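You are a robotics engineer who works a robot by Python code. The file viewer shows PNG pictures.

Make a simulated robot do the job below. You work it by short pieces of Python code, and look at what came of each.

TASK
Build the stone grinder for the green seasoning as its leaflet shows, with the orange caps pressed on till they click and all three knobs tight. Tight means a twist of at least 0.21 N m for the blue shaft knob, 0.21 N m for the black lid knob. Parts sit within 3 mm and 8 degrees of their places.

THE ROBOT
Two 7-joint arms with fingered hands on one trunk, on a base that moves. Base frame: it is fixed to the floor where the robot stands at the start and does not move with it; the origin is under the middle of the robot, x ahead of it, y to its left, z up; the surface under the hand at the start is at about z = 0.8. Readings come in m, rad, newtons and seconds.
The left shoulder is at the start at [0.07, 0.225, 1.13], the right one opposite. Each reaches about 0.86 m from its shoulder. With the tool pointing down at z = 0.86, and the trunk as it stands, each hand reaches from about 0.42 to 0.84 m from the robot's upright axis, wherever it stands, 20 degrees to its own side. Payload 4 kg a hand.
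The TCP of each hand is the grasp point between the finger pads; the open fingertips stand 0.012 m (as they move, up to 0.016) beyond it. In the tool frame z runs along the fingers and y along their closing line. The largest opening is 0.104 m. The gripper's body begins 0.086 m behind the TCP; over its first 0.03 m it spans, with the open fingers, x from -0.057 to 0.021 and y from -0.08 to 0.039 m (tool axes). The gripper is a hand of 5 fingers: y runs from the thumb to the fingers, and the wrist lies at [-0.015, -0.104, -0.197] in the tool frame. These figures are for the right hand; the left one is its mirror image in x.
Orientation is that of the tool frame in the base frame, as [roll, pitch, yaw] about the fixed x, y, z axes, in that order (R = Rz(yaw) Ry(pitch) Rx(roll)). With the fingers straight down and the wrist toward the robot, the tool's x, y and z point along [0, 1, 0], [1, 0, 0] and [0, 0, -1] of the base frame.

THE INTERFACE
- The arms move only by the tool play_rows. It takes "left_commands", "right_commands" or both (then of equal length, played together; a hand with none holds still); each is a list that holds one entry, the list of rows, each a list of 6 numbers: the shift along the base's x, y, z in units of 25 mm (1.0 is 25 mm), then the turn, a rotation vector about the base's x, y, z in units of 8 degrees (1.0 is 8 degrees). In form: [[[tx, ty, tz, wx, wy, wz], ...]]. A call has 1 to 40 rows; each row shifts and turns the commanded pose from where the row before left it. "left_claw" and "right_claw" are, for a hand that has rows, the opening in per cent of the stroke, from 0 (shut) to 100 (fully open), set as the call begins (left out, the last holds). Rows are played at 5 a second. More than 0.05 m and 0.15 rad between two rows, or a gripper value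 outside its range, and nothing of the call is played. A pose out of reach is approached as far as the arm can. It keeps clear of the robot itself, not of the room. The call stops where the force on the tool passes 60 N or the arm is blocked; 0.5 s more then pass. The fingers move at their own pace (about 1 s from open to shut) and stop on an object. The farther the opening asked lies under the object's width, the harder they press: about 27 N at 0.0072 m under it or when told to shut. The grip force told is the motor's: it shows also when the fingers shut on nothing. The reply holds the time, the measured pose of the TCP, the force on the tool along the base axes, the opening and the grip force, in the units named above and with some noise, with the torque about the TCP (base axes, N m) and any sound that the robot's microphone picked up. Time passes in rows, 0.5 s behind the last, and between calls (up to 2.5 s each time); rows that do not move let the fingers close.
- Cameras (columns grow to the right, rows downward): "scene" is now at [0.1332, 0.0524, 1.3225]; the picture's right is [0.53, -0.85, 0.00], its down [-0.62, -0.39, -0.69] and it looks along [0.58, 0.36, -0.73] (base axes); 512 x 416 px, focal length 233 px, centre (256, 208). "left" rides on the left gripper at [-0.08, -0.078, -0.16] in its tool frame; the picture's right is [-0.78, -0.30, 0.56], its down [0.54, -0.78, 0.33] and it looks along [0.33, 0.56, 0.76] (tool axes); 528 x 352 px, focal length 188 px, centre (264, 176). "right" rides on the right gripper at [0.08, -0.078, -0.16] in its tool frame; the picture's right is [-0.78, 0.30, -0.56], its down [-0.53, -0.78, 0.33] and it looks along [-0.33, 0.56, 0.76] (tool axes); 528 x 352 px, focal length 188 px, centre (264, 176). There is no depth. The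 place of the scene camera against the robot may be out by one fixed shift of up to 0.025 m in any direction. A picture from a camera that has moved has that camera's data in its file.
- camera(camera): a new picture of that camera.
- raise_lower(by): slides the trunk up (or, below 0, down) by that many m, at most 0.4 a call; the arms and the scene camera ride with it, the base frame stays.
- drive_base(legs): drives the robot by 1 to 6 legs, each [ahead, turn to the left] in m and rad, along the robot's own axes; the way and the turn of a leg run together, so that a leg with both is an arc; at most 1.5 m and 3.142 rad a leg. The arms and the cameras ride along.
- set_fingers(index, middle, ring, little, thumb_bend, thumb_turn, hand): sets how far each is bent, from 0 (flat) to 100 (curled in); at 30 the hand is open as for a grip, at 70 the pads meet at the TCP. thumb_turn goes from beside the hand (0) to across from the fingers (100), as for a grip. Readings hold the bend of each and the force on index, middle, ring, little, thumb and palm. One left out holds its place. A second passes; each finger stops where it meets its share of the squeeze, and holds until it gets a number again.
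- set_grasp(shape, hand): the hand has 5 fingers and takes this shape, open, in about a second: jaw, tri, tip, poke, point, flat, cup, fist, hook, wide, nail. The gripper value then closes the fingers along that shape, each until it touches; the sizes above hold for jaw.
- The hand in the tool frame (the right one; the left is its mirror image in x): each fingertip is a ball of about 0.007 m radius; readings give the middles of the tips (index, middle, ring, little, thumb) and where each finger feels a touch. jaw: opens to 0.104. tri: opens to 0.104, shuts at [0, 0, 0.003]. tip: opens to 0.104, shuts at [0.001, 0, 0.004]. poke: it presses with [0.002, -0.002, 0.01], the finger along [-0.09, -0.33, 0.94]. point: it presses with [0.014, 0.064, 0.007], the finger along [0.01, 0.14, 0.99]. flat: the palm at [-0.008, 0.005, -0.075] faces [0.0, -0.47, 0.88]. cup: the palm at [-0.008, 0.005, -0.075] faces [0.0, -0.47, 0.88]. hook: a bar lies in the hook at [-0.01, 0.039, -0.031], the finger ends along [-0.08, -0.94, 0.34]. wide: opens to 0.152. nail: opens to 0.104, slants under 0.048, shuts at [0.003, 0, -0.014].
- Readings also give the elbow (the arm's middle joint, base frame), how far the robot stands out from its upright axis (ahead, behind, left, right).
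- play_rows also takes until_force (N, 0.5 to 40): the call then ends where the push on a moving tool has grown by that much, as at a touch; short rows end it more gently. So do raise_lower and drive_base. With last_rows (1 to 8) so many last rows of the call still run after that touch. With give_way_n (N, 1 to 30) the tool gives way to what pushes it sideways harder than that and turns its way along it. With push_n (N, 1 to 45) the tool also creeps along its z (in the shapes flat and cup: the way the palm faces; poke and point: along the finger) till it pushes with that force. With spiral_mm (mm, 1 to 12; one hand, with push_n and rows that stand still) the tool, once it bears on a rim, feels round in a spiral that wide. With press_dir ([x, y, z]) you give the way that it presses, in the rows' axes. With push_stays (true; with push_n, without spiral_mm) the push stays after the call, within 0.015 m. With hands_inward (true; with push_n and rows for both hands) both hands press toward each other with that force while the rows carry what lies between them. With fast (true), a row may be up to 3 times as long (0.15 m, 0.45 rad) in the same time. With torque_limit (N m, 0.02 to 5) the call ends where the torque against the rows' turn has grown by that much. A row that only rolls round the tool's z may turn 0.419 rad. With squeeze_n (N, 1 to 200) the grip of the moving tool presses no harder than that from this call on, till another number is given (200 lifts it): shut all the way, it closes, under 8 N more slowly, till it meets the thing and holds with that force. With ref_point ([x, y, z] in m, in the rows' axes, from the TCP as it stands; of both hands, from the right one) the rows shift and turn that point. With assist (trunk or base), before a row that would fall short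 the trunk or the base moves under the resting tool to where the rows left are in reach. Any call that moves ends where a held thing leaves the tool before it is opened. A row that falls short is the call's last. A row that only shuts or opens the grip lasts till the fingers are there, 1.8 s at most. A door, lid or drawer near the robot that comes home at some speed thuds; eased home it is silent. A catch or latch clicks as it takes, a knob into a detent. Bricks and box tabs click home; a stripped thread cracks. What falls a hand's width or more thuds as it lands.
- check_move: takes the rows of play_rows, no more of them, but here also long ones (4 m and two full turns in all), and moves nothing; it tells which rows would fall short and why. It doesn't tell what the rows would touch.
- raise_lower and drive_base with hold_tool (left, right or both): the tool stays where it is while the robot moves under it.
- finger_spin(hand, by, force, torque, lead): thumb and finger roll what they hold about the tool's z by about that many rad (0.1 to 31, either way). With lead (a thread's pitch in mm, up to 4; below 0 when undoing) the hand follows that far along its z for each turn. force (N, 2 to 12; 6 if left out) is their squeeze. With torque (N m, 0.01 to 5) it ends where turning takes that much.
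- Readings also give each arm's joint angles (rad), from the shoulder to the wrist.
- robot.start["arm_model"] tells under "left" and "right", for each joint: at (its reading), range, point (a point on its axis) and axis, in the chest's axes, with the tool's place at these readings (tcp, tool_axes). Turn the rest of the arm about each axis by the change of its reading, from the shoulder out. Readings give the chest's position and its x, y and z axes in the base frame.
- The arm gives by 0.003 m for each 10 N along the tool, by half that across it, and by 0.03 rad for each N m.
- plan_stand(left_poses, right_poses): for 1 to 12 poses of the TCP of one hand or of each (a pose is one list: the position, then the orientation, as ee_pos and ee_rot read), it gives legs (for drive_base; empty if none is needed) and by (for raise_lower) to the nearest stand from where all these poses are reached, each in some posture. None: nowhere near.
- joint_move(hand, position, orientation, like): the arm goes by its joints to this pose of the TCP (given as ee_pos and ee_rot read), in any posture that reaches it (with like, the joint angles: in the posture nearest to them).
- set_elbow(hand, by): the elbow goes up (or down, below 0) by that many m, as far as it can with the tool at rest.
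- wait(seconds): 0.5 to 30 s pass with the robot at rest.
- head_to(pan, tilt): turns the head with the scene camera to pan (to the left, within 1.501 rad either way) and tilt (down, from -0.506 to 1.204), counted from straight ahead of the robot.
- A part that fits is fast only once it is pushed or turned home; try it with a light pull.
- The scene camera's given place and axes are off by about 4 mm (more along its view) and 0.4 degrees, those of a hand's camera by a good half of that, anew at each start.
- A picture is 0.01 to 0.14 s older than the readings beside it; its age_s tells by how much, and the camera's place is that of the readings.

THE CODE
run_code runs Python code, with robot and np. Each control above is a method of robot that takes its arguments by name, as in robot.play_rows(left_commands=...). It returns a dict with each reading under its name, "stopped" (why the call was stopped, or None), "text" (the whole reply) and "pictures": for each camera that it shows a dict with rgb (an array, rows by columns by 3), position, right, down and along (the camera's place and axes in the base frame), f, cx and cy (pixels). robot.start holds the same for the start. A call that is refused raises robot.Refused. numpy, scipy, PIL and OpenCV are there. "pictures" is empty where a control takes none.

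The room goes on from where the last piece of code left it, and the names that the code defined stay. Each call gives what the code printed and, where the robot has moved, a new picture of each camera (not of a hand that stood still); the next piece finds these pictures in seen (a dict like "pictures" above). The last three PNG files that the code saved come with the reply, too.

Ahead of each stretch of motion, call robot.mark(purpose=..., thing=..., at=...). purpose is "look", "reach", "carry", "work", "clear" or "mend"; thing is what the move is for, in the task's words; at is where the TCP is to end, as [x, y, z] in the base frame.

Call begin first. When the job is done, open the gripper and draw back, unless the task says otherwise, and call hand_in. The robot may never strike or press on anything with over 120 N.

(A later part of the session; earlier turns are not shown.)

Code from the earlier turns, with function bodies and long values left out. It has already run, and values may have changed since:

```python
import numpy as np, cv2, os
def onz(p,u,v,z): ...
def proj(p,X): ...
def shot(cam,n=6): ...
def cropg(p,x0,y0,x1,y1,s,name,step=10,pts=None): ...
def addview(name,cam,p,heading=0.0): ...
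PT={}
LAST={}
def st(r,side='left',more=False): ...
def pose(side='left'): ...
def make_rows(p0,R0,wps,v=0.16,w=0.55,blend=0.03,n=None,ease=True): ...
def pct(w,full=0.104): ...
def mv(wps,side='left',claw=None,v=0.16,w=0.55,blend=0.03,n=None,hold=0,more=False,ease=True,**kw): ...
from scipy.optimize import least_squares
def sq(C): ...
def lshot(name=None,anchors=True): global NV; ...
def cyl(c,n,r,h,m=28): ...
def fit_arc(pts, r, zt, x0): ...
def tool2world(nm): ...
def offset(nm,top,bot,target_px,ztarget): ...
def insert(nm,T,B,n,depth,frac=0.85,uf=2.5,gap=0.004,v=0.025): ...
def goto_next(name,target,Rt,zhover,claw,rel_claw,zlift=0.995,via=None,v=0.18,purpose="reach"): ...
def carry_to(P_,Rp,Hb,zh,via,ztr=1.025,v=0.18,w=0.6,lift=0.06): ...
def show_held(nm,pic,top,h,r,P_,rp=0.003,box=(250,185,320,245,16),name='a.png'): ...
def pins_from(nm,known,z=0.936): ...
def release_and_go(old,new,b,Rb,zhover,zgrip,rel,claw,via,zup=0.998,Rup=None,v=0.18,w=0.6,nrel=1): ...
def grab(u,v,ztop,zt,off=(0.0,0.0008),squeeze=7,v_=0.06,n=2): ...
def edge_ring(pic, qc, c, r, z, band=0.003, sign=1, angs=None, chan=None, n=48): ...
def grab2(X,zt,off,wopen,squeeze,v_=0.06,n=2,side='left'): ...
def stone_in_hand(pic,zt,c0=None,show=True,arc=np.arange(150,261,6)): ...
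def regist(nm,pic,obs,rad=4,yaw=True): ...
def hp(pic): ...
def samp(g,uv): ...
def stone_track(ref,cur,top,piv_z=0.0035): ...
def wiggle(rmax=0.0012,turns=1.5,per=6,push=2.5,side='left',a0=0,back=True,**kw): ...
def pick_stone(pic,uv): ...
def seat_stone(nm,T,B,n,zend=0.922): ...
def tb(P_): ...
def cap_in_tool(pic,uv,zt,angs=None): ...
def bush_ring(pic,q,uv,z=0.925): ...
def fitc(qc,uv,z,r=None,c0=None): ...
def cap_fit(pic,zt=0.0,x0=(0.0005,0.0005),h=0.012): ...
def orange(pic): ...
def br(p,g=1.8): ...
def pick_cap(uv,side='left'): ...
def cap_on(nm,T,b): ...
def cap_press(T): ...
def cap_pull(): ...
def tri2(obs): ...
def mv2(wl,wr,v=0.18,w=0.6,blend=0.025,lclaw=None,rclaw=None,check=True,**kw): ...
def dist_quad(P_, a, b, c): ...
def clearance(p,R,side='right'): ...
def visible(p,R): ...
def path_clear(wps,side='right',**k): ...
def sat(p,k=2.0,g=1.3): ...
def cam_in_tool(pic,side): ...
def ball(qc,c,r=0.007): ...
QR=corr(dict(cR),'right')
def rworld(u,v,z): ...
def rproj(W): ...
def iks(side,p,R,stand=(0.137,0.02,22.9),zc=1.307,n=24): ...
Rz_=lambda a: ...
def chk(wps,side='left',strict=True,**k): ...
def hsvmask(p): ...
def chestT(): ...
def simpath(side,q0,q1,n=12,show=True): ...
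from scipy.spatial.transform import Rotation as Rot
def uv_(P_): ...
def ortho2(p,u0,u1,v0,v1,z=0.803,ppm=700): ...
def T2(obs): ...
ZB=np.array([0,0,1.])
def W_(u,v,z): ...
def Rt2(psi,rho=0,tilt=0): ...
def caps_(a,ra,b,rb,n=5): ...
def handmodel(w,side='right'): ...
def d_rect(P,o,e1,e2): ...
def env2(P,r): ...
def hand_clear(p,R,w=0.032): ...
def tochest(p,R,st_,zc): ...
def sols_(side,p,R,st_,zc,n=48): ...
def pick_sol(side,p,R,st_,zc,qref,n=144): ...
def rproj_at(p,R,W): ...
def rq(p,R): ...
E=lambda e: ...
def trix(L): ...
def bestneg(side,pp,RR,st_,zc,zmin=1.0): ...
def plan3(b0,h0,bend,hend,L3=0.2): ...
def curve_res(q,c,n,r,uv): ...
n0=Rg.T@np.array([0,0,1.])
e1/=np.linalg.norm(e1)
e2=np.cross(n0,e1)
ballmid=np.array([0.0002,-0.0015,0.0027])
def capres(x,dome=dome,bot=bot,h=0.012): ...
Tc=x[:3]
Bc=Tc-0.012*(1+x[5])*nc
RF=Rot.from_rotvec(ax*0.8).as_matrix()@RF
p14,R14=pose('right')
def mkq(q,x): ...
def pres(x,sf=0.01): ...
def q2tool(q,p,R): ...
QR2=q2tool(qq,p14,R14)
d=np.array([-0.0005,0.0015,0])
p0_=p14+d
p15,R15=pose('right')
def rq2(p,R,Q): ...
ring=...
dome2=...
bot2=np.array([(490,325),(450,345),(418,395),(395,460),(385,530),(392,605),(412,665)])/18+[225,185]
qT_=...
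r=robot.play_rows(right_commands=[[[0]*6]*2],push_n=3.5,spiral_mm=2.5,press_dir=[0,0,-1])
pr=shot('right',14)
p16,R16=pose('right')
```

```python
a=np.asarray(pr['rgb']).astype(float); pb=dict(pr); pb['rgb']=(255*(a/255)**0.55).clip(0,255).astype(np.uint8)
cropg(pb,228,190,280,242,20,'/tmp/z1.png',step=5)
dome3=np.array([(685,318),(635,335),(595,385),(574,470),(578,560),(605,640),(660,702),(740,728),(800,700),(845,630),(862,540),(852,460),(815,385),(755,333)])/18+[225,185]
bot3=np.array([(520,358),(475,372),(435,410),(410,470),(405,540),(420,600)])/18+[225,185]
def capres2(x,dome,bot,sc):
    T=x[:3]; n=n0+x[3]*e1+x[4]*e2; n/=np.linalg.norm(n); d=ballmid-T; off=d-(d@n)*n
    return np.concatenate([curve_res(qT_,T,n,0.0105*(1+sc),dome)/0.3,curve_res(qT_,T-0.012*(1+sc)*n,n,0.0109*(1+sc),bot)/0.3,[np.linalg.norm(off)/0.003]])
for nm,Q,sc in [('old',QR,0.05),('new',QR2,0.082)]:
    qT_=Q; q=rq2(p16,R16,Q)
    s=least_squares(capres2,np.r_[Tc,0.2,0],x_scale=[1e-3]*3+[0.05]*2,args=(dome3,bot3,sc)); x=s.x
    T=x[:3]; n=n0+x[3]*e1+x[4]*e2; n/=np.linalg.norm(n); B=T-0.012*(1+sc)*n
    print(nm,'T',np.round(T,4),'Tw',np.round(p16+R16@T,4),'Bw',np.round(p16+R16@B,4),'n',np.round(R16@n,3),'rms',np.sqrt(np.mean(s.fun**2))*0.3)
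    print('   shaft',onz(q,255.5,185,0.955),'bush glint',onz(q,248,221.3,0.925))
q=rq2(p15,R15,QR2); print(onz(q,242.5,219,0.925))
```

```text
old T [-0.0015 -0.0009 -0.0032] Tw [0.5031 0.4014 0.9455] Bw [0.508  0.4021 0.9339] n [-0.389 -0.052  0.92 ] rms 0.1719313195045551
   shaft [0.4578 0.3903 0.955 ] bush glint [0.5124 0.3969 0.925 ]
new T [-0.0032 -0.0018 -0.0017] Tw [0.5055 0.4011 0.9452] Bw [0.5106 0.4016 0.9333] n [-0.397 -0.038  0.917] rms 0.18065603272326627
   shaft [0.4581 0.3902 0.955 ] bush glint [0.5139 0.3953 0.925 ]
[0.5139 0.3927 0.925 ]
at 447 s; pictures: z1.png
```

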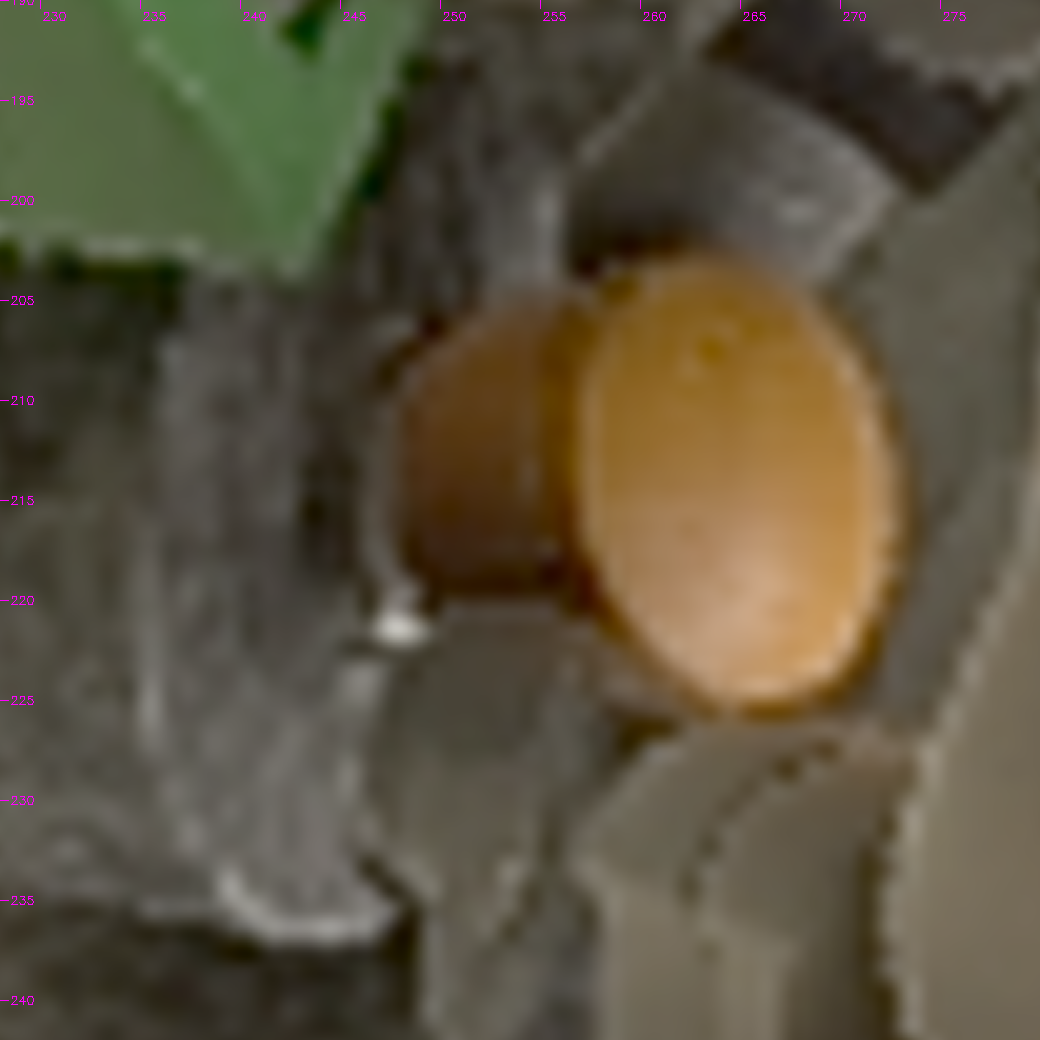

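```python
piv=np.array([0.5085,0.4012,0.935]); nw=np.array([-0.393,-0.045,0.918]); nw/=np.linalg.norm(nw)
ax=np.cross(nw,ZB); rv=ax/np.linalg.norm(ax)*np.arcsin(np.linalg.norm(ax))
p,R=pose('right'); wps=[]
for t in [0.25,0.5,0.75,1.0]:
    Q_=Rot.from_rotvec(rv*t).as_matrix(); wps.append((piv+Q_@(p-piv)+np.array([0,0,0.0003]),Q_@R))
print(wps[-1][0]); chk(wps,'right',v=0.02,w=0.3,blend=0.0005)
r=mv(wps,'right',v=0.02,w=0.3,blend=0.0005,more=True)
p,R=pose('right')
r=robot.play_rows(right_commands=[[[0,0,-0.08,0,0,0]]*4],until_force=2.5); st(r,'right',True)
pr=shot('right',14); addview('R17','right',pr); p17,R17=pose('right')
a=np.asarray(pr['rgb']).astype(float); pb=dict(pr); pb['rgb']=(255*(a/255)**0.65).clip(0,255).astype(np.uint8)
cropg(pb,228,190,280,242,20,'/tmp/z1.png',step=5)
```

```text
[0.5066 0.4028 0.9437]
9 rows; every row is in reach
t 448.9 stop None pos [0.5084, 0.4032, 0.9426] rot [3.09, 0.18, -2.919] F [0.5, -0.3, 0.0] T [-0.01, -0.01, -0.02] w 0.02 gf 2.7 ff [1.8, 0.0, 0.0, 0.0, 2.1, 0.0]
    right_touch : [[-0.0008, 0.0087, 0.0027], None, None, None, [0.0011, -0.0108, 0.0017]]
    right joints allow a turn about the tool's z of : [1.396, -1.745]
   q [0.379, 0.466, -0.25, 1.422, 0.702, -1.004, -0.545] elbow [0.4338, -0.0126, 1.1095] chest [0.0229, -0.0649, 1.3798] 
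   bend [64.0, 98.0, 99.0, 100.0, 61.0, 100.0] tips [[0.0001, 0.0146, 0.004], [-0.0078, -0.0032, -0.0543], [-0.0252, -0.0059, -0.0616], [-0.0377, -0.0074, -0.0667], [0.001, -0.0172, 0.0022]]
   err mm [ 1.8  0.4 -1.1] deg [ 0.01 -0.01  0.08]
t 450.3 stop stopped in row 4 (right hand): the force on the tool changed by as much as was asked; the commanded pose now lies on the row's line, as far along as the tool got pos [0.5076, 0.4029, 0.9391] rot [3.09, 0.18, -2.919] F [0.6, 0.0, 1.7] T [-0.02, -0.02, 0.03] w 0.0169 gf 4.3 ff [3.5, 0.0, 0.1, 0.0, 3.8, 0.0]
    right_touch : [[0.0006, 0.0085, 0.0044], None, None, None, [0.0001, -0.0124, 0.0047]]
    right joints allow a turn about the tool's z of : [1.396, -1.571]
    stopped in row 4 (right hand) : the force on the tool changed by as much as was asked; the commanded pose now lies on the row's line, as far along as the tool got
   q [0.375, 0.464, -0.251, 1.412, 0.702, -0.993, -0.548] elbow [0.4364, -0.0148, 1.1125] chest [0.0227, -0.0649, 1.3797] 
   bend [64.0, 98.0, 100.0, 100.0, 62.0, 100.0] tips [[0.001, 0.0142, 0.004], [-0.0079, -0.0026, -0.0542], [-0.0252, -0.0059, -0.0616], [-0.0369, -0.0074, -0.0678], [-0.0001, -0.0171, 0.0029]]
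at 450 s; pictures: scene, right, z1.png
```

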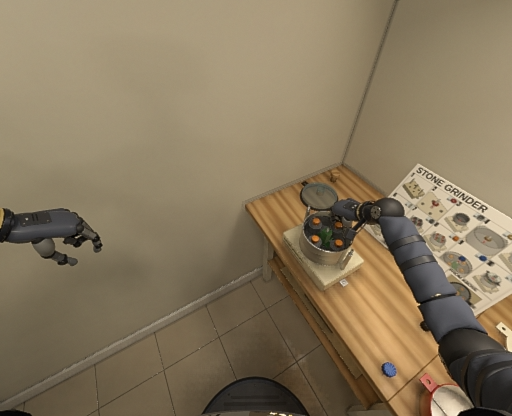

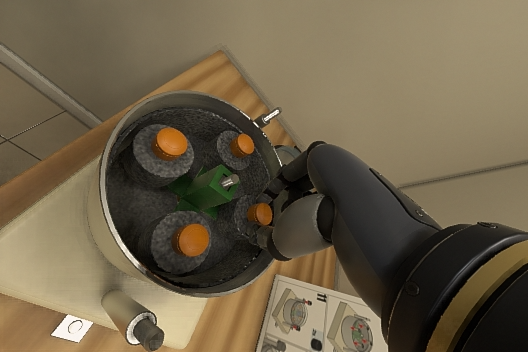

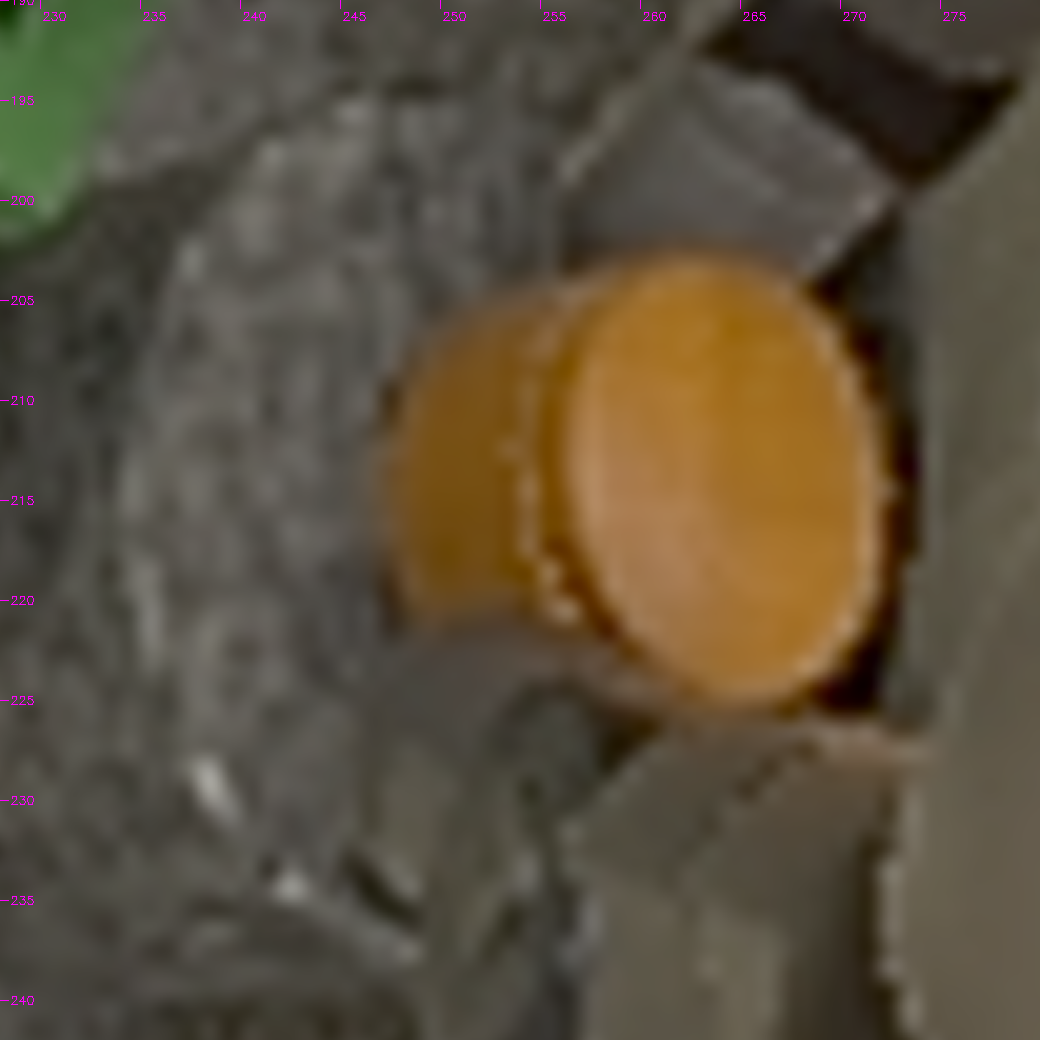

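```python
T4=p17+R17@np.array([-0.0023,-0.0013,-0.0025]); print(T4)
robot.mark(purpose="work", thing="fourth orange cap", at=[float(T4[0]),float(T4[1]),0.954])
Rp_=Rt2(103,0)
tgt=np.array([T4[0],T4[1],0.9585])-Rp_@np.array([0.0003,-0.0012,0])
wps=[(p17+np.array([0,0,0.003]),R17),(tgt,Rp_)]
rows=make_rows(p17,R17,wps,v=0.03,w=0.3,blend=0.001); print(np.round(np.array(rows),2))
```

```text
[0.5097 0.4019 0.9419]
[[ 0.    0.    0.06  0.    0.    0.  ]
 [ 0.01  0.    0.15 -0.09  0.16 -0.  ]
 [ 0.02  0.    0.19 -0.18  0.33 -0.  ]
 [ 0.02  0.    0.19 -0.18  0.33 -0.  ]
 [ 0.02  0.    0.14 -0.14  0.25 -0.  ]
 [ 0.01  0.    0.06 -0.05  0.1  -0.  ]]
at 450 s; pictures: none, as the robot has not moved
```

```python
rows=[[0.0]*6]+[list(map(float,x)) for x in rows]
r=robot.play_rows(right_commands=[rows],right_claw=pct(0.029)); st(r,'right')
r=robot.play_rows(right_commands=[[[0.0]*6]*2+[[0,0,-0.08,0,0,0]]*5],right_claw=0,squeeze_n=12,until_force=3); st(r,'right',True)
z=r['right_ee_pos'][2]; print('touch z',z)
assert 0.950<z<0.958 and r['stopped']
r=robot.play_rows(right_commands=[[[0.0]*6]*7],push_n=30); st(r,'right',True); print(r.get('heard'))
```

```text
t 453.1 stop None pos [0.509, 0.4034, 0.9576] rot [3.134, 0.003, -2.914] F [0.3, 0.1, 0.3] T [0.01, -0.03, 0.02] w 0.0322 gf 0.1 ff [0.0, 0.1, 0.0, 0.0, 0.0, 0.1]
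    right joints allow a turn about the tool's z of : [2.793, -1.047]
t 455.9 stop stopped in row 5 (right hand): the force on the tool changed by as much as was asked; the commanded pose now lies on the row's line, as far along as the tool got pos [0.5088, 0.4033, 0.9558] rot [3.137, 0.004, -2.915] F [0.7, 0.4, 0.2] T [-0.02, 0.01, 0.03] w 0.0 gf 4.6 ff [0.0, 0.0, 0.0, 0.0, 0.0, 0.0]
    right joints allow a turn about the tool's z of : [2.793, -1.047]
    stopped in row 5 (right hand) : the force on the tool changed by as much as was asked; the commanded pose now lies on the row's line, as far along as the tool got
   q [0.48, 0.473, -0.23, 1.311, 0.86, -1.147, -0.565] elbow [0.4512, 0.0119, 1.1261] chest [0.0229, -0.0656, 1.3788] 
   bend [70.0, 99.0, 100.0, 100.0, 70.0, 100.0] tips [[0.0018, 0.0027, 0.0034], [-0.0088, -0.0028, -0.0558], [-0.0242, -0.006, -0.0623], [-0.0363, -0.0065, -0.0686], [-0.001, -0.0073, 0.0026]]
touch z 0.9558
t 457.4 stop None pos [0.5085, 0.4037, 0.9527] rot [3.131, 0.011, -2.916] F [-0.9, -4.2, 30.6] T [-0.4, -0.11, -0.02] w 0.0 gf 4.9 ff [0.0, 0.1, 0.1, 0.1, 34.7, 0.1]
    left_mean force : [0.05, 0.04, 0.17]
    right_mean force : [-0.28, -2.43, 19.31]
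    right_touch : [None, None, None, None, [-0.0013, -0.0096, 0.0099]]
    right joints allow a turn about the tool's z of : [2.793, -1.047]
    heard : snap
   q [0.485, 0.466, -0.236, 1.281, 0.857, -1.126, -0.579] elbow [0.448, 0.0136, 1.1229] chest [0.0194, -0.0683, 1.3793] 
   bend [71.0, 96.0, 98.0, 99.0, 70.0, 100.0] tips [[0.0033, 0.0009, 0.0034], [-0.0091, -0.0035, -0.052], [-0.025, -0.0056, -0.0606], [-0.0359, -0.008, -0.0659], [-0.0019, -0.009, 0.0045]]
snap
at 457 s; pictures: scene, right, left
```

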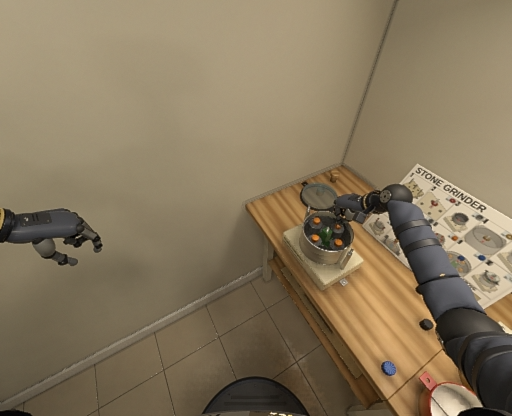

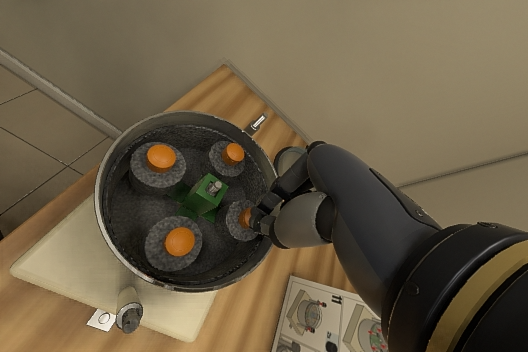

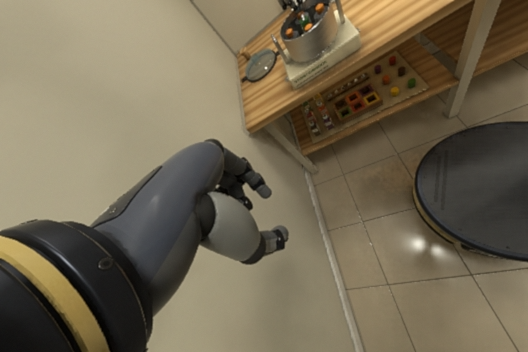

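```python
robot.mark(purpose="reach", thing="blue shaft knob", at=[0.44,0.009,0.8125])
p,R=pose('right')
RB=Rt2(65,0)
wps=[(np.array([p[0],p[1],1.012]),Rp_),(np.array([0.495,0.25,1.008]),Rt2(90)),(np.array([0.46,0.11,0.915]),Rt2(72)),(np.array([0.44,0.009,0.868]),RB)]
chk(wps,'right',v=0.2,blend=0.03)
r=mv(wps,'right',claw=pct(0.047),v=0.2,blend=0.03,more=True)
pr=shot('right',14); addview('R18','right',pr); p18,R18=pose('right')
cropg(pr,195,185,285,270,12,'/tmp/z1.png',step=5)
```

```text
15 rows; every row is in reach
t 460.9 stop None pos [0.4422, 0.0088, 0.8481] rot [-3.139, -0.005, 2.707] F [0.2, 0.5, -0.8] T [0.02, -0.02, -0.02] w 0.0479 gf 0.0 ff [0.0, 0.0, 0.1, 0.0, 0.0, 0.1]
    right joints allow a turn about the tool's z of : [0.349, -0.698]
   q [-0.906, 0.284, 0.316, 2.047, 0.545, -0.581, -0.138] elbow [0.2663, -0.3338, 1.1701] chest [0.0219, -0.0661, 1.3793] 
   bend [52.0, 93.0, 95.0, 96.0, 51.0, 100.0] tips [[0.0002, 0.0304, 0.0037], [-0.0088, -0.0031, -0.0472], [-0.0253, -0.0066, -0.0553], [-0.0364, -0.0076, -0.0618], [-0.0009, -0.031, 0.0032]]
   err mm [  2.2  -0.2 -19.9] deg [-0.01  0.32  0.1 ]
at 461 s; pictures: scene, right, left, z1.png
```

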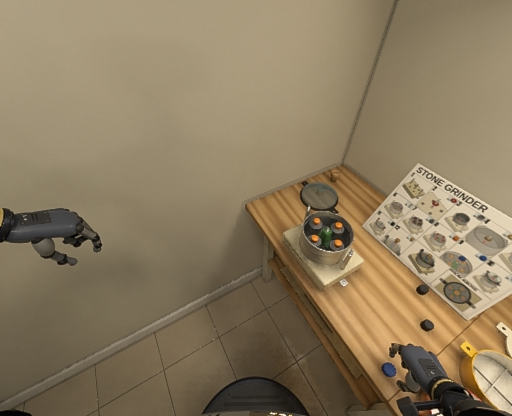

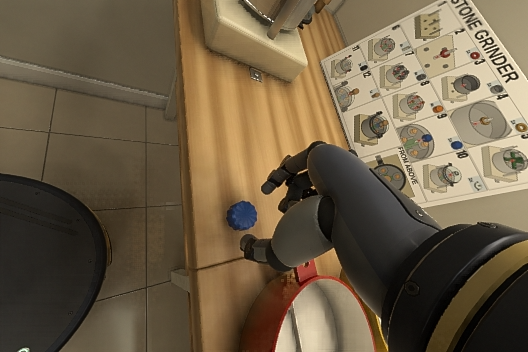

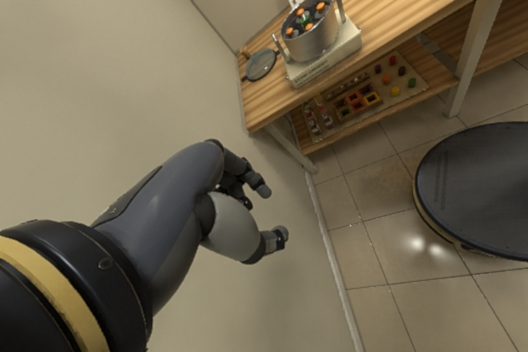

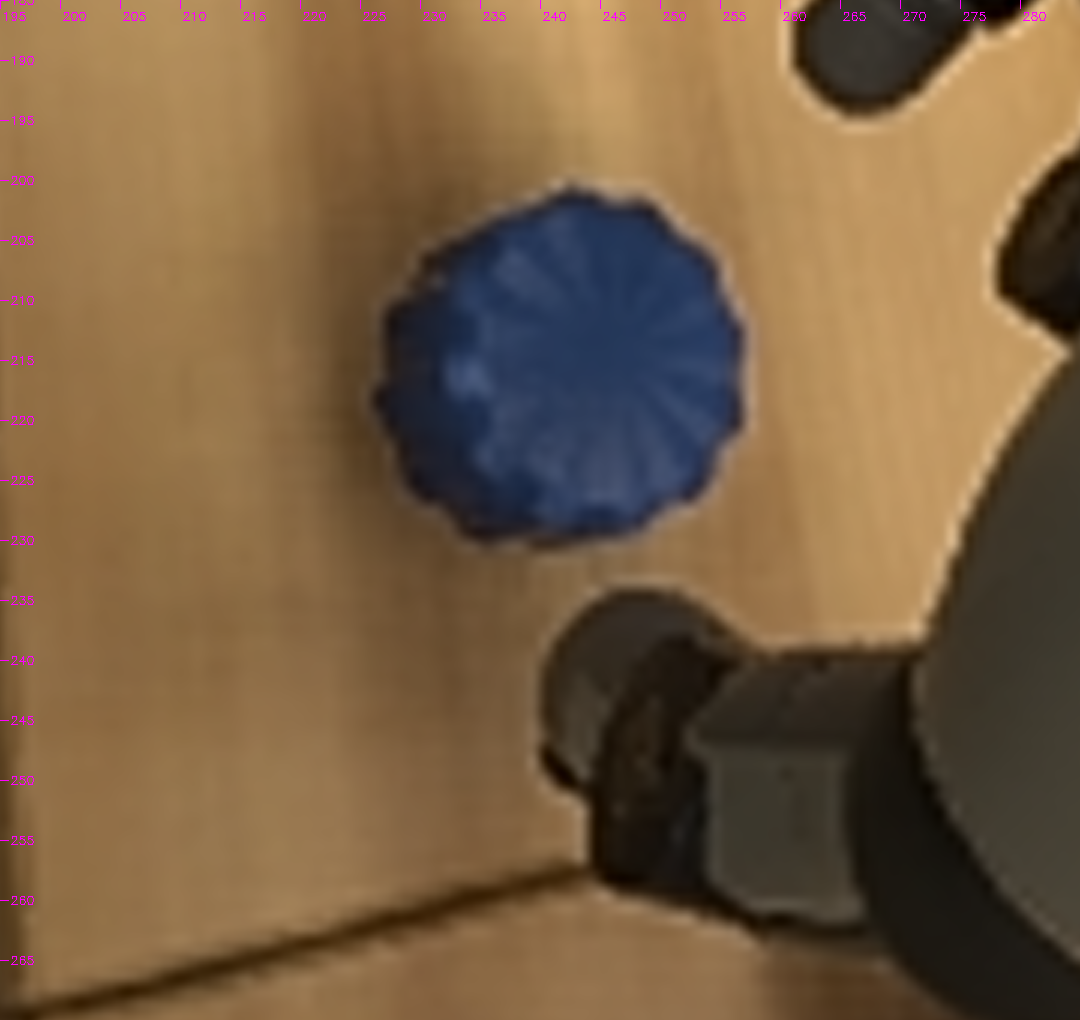

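```python
top=np.array([(575,186),(650,203),(715,262),(743,335),(742,425),(700,497),(630,535),(445,375),(480,462),(500,240)])/12+[195,185]
btm=np.array([(425,265),(385,318),(374,405),(410,490),(480,543)])/12+[195,185]
for nm,Q in [('old',QR),('new',QR2)]:
    q=rq2(p18,R18,Q)
    s=least_squares(lambda y:np.r_[curve_res(q,np.array([y[0],y[1],0.8+y[3]]),ZB,y[2],top),curve_res(q,np.array([y[0],y[1],0.8]),ZB,y[2],btm)],[0.44,0.009,0.017,0.015],x_scale=1e-3)
    print(nm,np.round(s.x,4),np.round(s.fun,1),'in tool',np.round(R18.T@(np.array([s.x[0],s.x[1],p18[2]])-p18),4), 'apex',onz(q,245.2,214,0.8175))
    print([np.round(proj(Q,t)[:2],1) for t in np.array(LAST['right_fingertips'])[[0,4]]])
```

```text
old [0.4404 0.0128 0.0159 0.0163] [ 0.5  0.3  0.1 -0.2 -0.1 -0.   0.3  0.2  0.1 -1.  -0.   0.2  0.1 -0.1 -0.2] in tool [0.0033 0.0029 0.    ] apex [0.4396 0.0134 0.8175]
[array([268.8, 189. ]), array([250.8, 244.1])]
new [0.4398 0.0101 0.016  0.0168] [ 0.5  0.2  0.  -0.3 -0.1 -0.   0.2  0.3  0.  -0.8 -0.1  0.1  0.1 -0.1 -0.1] in tool [0.0027 0.0002 0.    ] apex [0.4392 0.011  0.8175]
[array([268.6, 187.4]), array([251. , 241.5])]
at 461 s; pictures: none, as the robot has not moved
```

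```python
KB=np.array([0.4398,0.0102])
tgt=np.array([KB[0],KB[1],0.814])-RB@np.array([0.0,-0.0008,0])
r=mv([(np.array([tgt[0],tgt[1],0.835]),RB),(tgt,RB)],'right',v=0.06,blend=0.005,claw=pct(0.044))
r=robot.play_rows(right_commands=[[[0.0]*6]*3],right_claw=0,squeeze_n=9); st(r,'right',True)
pr=shot('right',14); addview('R19','right',pr); p19,R19=pose('right')
cropg(pr,225,180,295,255,14,'/tmp/z1.png',step=5)
```

```text
t 462.2 stop None pos [0.4389, 0.0099, 0.8143] rot [-3.138, -0.005, 2.707] F [1.1, 0.0, 1.1] T [-0.04, 0.02, 0.03] w 0.0445 gf 0.0 ff [0.1, 0.0, 0.1, 0.0, 0.0, 0.1]
    right joints allow a turn about the tool's z of : [0.349, -0.698]
   err mm [-1.2 -1.   0.3] deg [-0.07  0.35  0.1 ]
t 464.1 stop None pos [0.439, 0.0098, 0.8144] rot [-3.138, -0.005, 2.707] F [0.5, -0.2, 0.0] T [0.02, -0.02, 0.03] w 0.0292 gf 4.1 ff [7.2, 0.0, 0.0, 0.0, 7.2, 0.0]
    left_mean force : [-0.12, -0.14, 0.11]
    right_mean force : [-0.26, 0.4, 0.06]
    right_touch : [[-0.0008, 0.0152, 0.0044], None, None, None, [-0.0021, -0.0155, 0.0016]]
    right joints allow a turn about the tool's z of : [0.349, -0.698]
   q [-0.852, 0.279, 0.265, 1.932, 0.534, -0.511, -0.164] elbow [0.2662, -0.3258, 1.1574] chest [0.0218, -0.0661, 1.3793] 
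   bend [60.0, 98.0, 100.0, 100.0, 58.0, 100.0] tips [[0.0001, 0.0207, 0.003], [-0.0079, -0.0039, -0.0538], [-0.0253, -0.0073, -0.0625], [-0.0354, -0.0075, -0.0679], [0.0003, -0.0205, 0.0016]]
at 464 s; pictures: scene, right, z1.png
```

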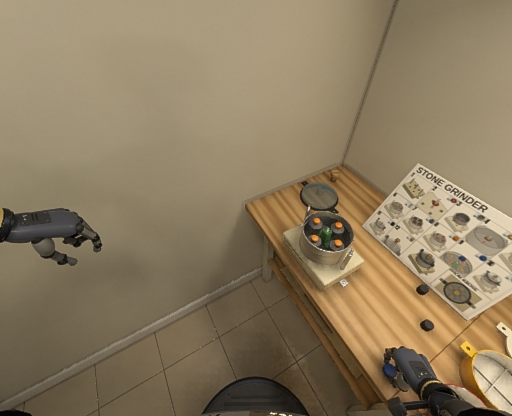

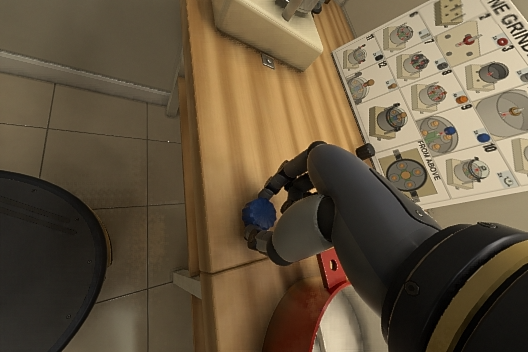

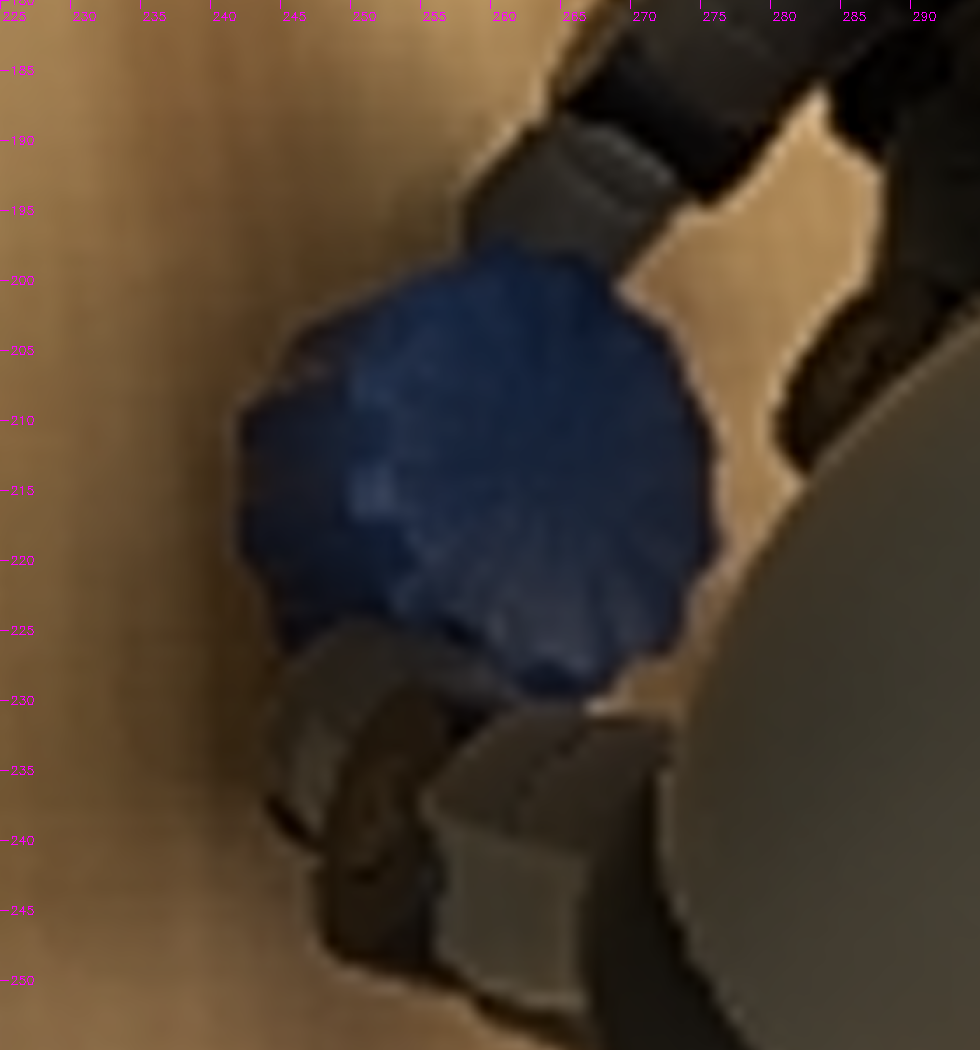

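```python
top=np.array([(500,240),(580,255),(665,325),(715,440),(720,545),(675,655),(350,500),(395,605),(355,385)])/14+[225,180]
btm=np.array([(305,330),(238,410),(238,545),(280,640)])/14+[225,180]
for nm,Q in [('old',QR),('new',QR2)]:
    q=rq2(p19,R19,Q)
    s=least_squares(lambda y:np.r_[curve_res(q,np.array([y[0],y[1],0.8+y[3]]),ZB,y[2],top),curve_res(q,np.array([y[0],y[1],0.8]),ZB,y[2],btm)],[0.44,0.009,0.017,0.015],x_scale=1e-3)
    Bk=R19.T@(np.array([s.x[0],s.x[1],0.8])-p19)
    print(nm,np.round(s.x,4),np.round(s.fun,1),'bottom in tool',np.round(Bk,4))
nk=R19.T@ZB
robot.mark(purpose="carry", thing="blue shaft knob", at=[0.458,0.389,0.968])
RS=Rt2(70,0); hS=np.array([0.458,0.389,0.955+0.022])-RS@Bk
wps=[(p19+np.array([0,0.01,0.05]),RB),(np.array([0.445,0.12,0.93]),RB),(np.array([0.45,0.225,1.01]),RS),(np.array([hS[0],hS[1]-0.03,1.012]),RS),(hS,RS)]
chk(wps,'right',v=0.18,blend=0.03)
r=mv(wps,'right',v=0.18,blend=0.03,more=True)
pr=shot('right',14); addview('R20','right',pr); p20,R20=pose('right')
cropg(pr,205,180,295,255,13,'/tmp/z1.png',step=5)
```

```text
old [0.4393 0.0092 0.0159 0.0165] [ 0.2  0.1 -0.1 -0.4 -0.2  0.5 -0.   0.  -0.3 -0.1  0.5 -0.2 -0.2] bottom in tool [-0.0006 -0.0003  0.0144]
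new [0.4391 0.0072 0.0161 0.017 ] [ 0.3  0.1 -0.2 -0.4 -0.1  0.5 -0.  -0.1 -0.2 -0.2  0.4 -0.2 -0.1] bottom in tool [-0.0013 -0.0022  0.0144]
16 rows; every row is in reach
t 467.8 stop None pos [0.4559, 0.3932, 0.9923] rot [-3.137, -0.003, 2.788] F [-0.5, 0.5, -0.2] T [0.0, -0.02, 0.0] w 0.0273 gf 4.1 ff [4.3, 0.0, 0.0, 0.0, 4.4, 0.1]
    right_touch : [[-0.0014, 0.0169, 0.0042], None, None, None, [-0.0008, -0.0164, 0.0036]]
    right joints allow a turn about the tool's z of : [2.967, -2.443]
   q [0.323, 0.213, -0.103, 1.698, 0.183, -1.356, 0.115] elbow [0.3629, 0.0079, 1.0819] chest [0.0219, -0.0656, 1.3802] 
   bend [59.0, 100.0, 100.0, 100.0, 59.0, 100.0] tips [[0.0001, 0.0207, 0.003], [-0.0085, -0.0025, -0.058], [-0.0253, -0.0042, -0.0651], [-0.0373, -0.0065, -0.0708], [-0.0002, -0.0223, 0.0031]]
   err mm [-1.6  1.7  0.9] deg [-0.19  0.25 -0.26]
at 468 s; pictures: scene, right, z1.png
```

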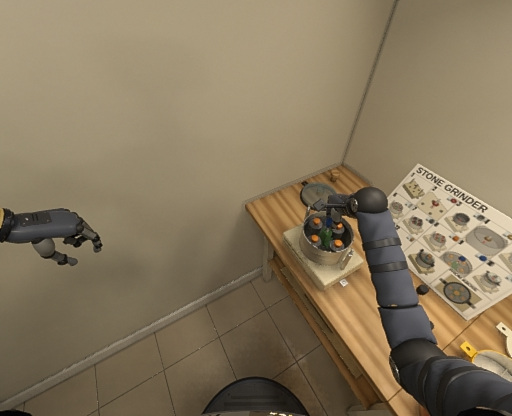

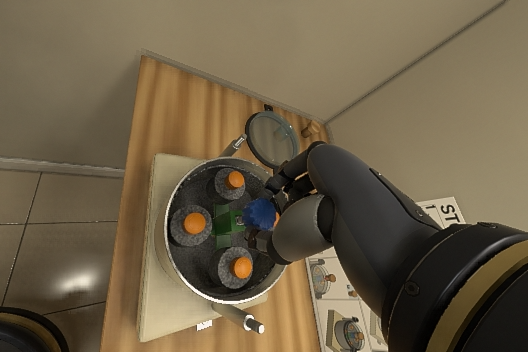

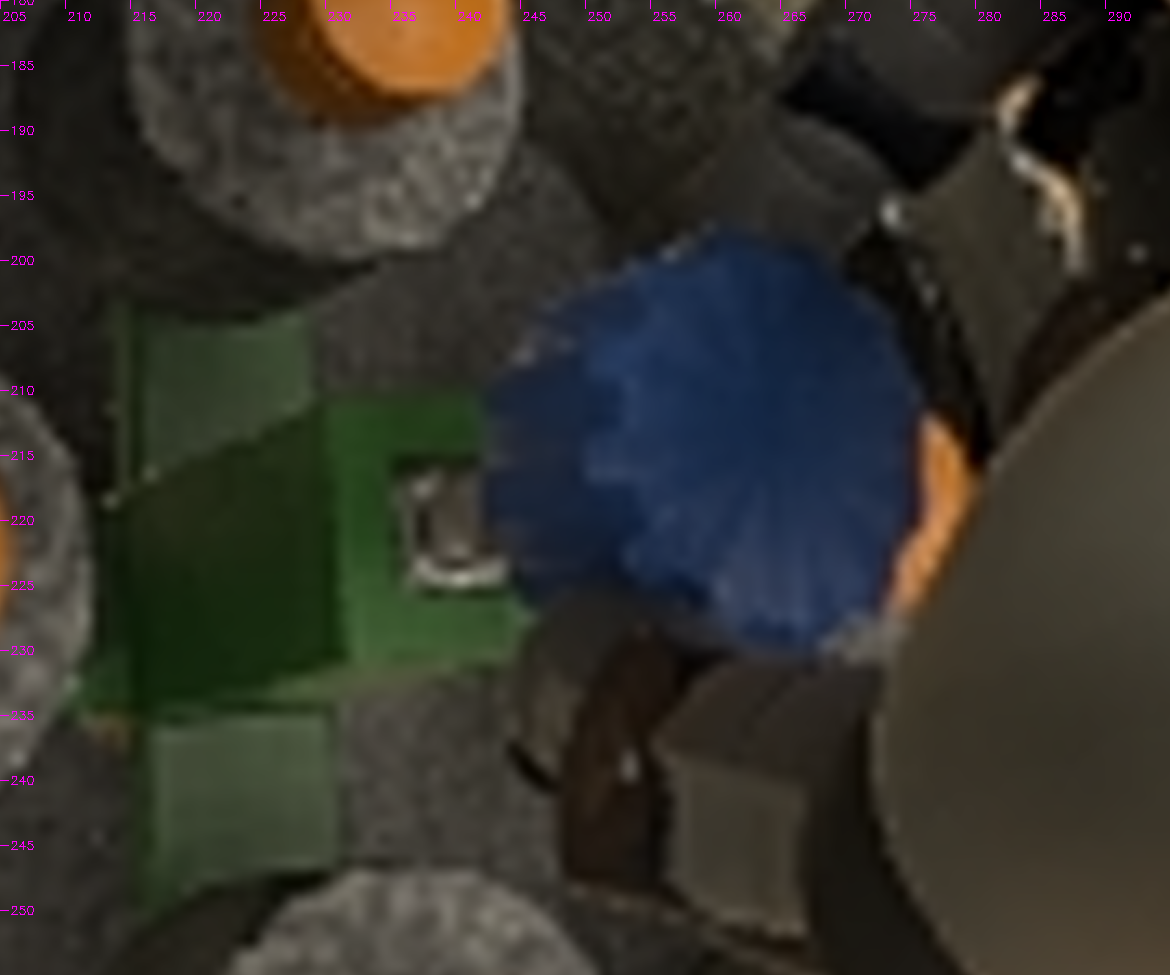

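```python
cropg(pr,225,125,265,165,16,'/tmp/z1.png',step=5)
cropg(pr,230,305,275,345,16,'/tmp/z2.png',step=5)
a=np.asarray(pr['rgb']).astype(float); pb=dict(pr); pb['rgb']=(255*(a/255)**0.7).clip(0,255).astype(np.uint8)
cropg(pb,225,205,255,235,30,'/tmp/z3.png',step=5)
```

```text
at 468 s; pictures: z1.png, z2.png, z3.png
```

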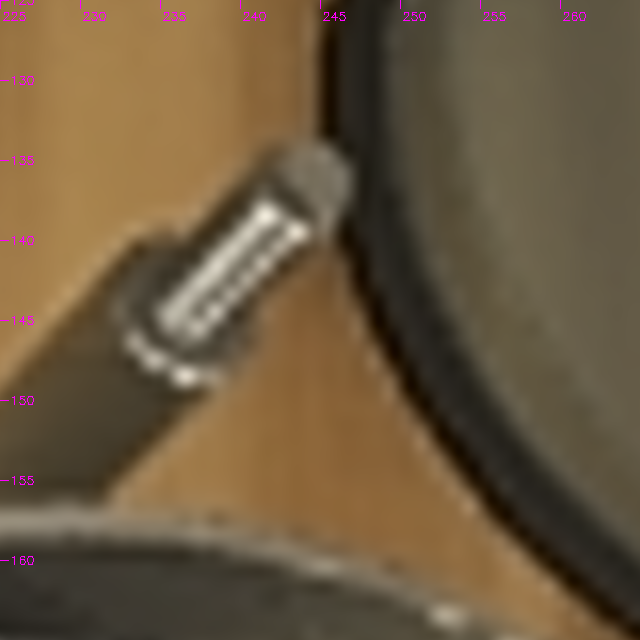

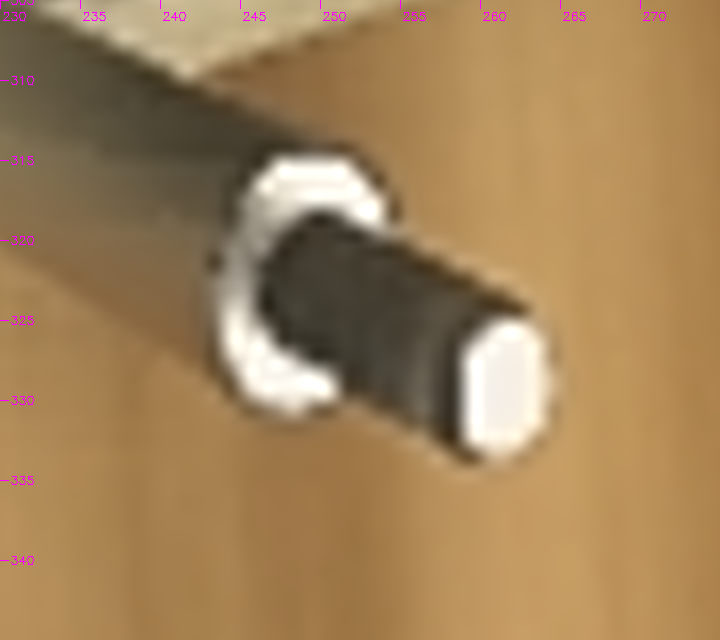

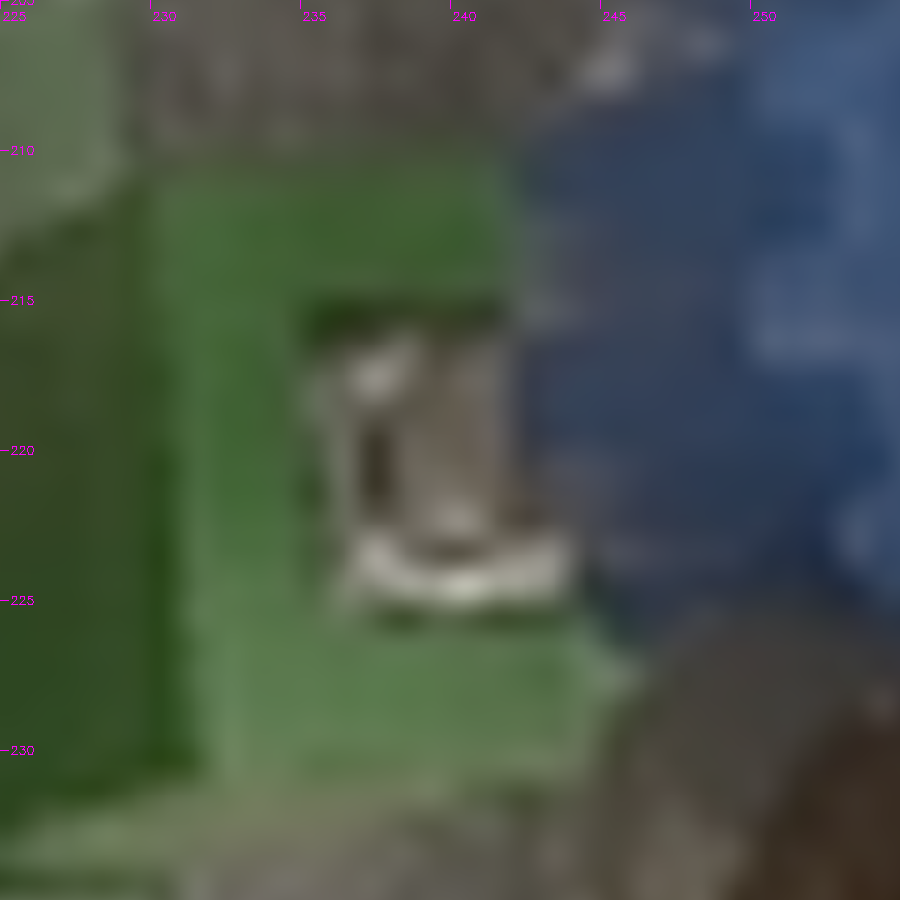

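```python
for nm,Q,Bk_ in [('old',QR,np.array([-0.0006,-0.0003,0.0144])),('new',QR2,np.array([-0.0013,-0.0022,0.0144]))]:
    q=rq2(p20,R20,Q)
    L_=onz(q,244.6,136.7,0.968); R_=onz(q,261.6,329.2,0.968); Ls=onz(q,236.6,144.3,0.948); Rs=onz(q,248.9,322.7,0.948); S_=onz(q,239.7,220.4,0.9405)
    Bw=p20+R20@Bk_
    print(nm,np.round(L_,4),np.round(Ls,4),np.round(R_,4),np.round(Rs,4),'dist',np.linalg.norm(L_-R_).round(4),'mid',np.round((L_+R_+Ls+Rs)[:2]/4,4),'stud',np.round(S_,4),'knob',np.round(Bw,4),'d',np.round((S_-Bw)[:2]*1000,1))
print(np.linalg.norm(PT['postL']-PT['postR']))
```

```text
old [0.4429 0.4935 0.968 ] [0.4415 0.4927 0.948 ] [0.4728 0.2928 0.968 ] [0.4706 0.2938 0.948 ] dist 0.2028 mid [0.457  0.3932] stud [0.457  0.3943 0.9405] knob [0.4563 0.3927 0.9779] d [0.7 1.7]
new [0.4431 0.4915 0.968 ] [0.4416 0.4903 0.948 ] [0.4729 0.2879 0.968 ] [0.4704 0.2888 0.948 ] dist 0.2057 mid [0.457  0.3896] stud [0.4567 0.3914 0.9405] knob [0.4563 0.3906 0.9779] d [0.4 0.7]
0.20357078950826335
at 468 s; pictures: none, as the robot has not moved
```

```python
d=np.array([0.0005,0.001,0]); p0_=p20+d
lev=Rot.from_rotvec(np.cross(R20@nk,ZB)).as_matrix(); RS2=lev@R20
r=mv([(p0_+np.array([0,0,-0.017]),RS2)],'right',v=0.05,blend=0.002)
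r=mv([(p0_+np.array([0,0,-0.037]),RS2)],'right',v=0.015,ease=False,blend=0.001,until_force=2.0,more=True)
pr=shot('right',14); addview('R21','right',pr); p21,R21=pose('right')
print('knob bottom z',(p21+R21@Bk)[2])
cropg(pr,205,180,295,255,13,'/tmp/z1.png',step=5)
```

```text
t 468.9 stop None pos [0.4581, 0.3937, 0.9742] rot [-3.139, -0.003, 2.788] F [0.4, 0.4, -1.0] T [-0.01, 0.01, -0.03] w 0.0278 gf 4.0 ff [3.4, 0.0, 0.1, 0.1, 3.6, 0.0]
    right_touch : [[-0.0013, 0.0159, 0.004], None, None, None, [-0.0022, -0.0161, 0.0031]]
    right joints allow a turn about the tool's z of : [1.396, -2.269]
   err mm [ 1.7 -0.5 -1.1] deg [ 0.01 -0.13 -0.  ]
t 470.8 stop stopped in row 7 (right hand): the force on the tool changed by as much as was asked; the commanded pose now lies on the row's line, as far along as the tool got pos [0.4566, 0.3937, 0.9617] rot [-3.141, -0.001, 2.79] F [0.3, -1.2, 0.2] T [0.04, -0.01, -0.01] w 0.026 gf 4.9 ff [4.6, 0.0, 0.0, 0.1, 4.1, 0.0]
    right_touch : [[-0.0018, 0.0155, 0.0036], None, None, None, [-0.0008, -0.0161, 0.0036]]
    right joints allow a turn about the tool's z of : [1.222, -2.269]
    stopped in row 7 (right hand) : the force on the tool changed by as much as was asked; the commanded pose now lies on the row's line, as far along as the tool got
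   q [0.295, 0.208, -0.112, 1.639, 0.175, -1.265, 0.113] elbow [0.3582, 0.0019, 1.0768] chest [0.0215, -0.0654, 1.3798] 
   bend [59.0, 99.0, 100.0, 100.0, 60.0, 100.0] tips [[0.0001, 0.0207, 0.003], [-0.0087, -0.0031, -0.0565], [-0.025, -0.0049, -0.0646], [-0.0366, -0.0063, -0.0689], [-0.0002, -0.0223, 0.0031]]
   err mm [ 0.2 -0.5  6.4] deg [ 0.08 -0.27  0.11]
knob bottom z 0.9472982274962904
at 471 s; pictures: scene, right, z1.png
```

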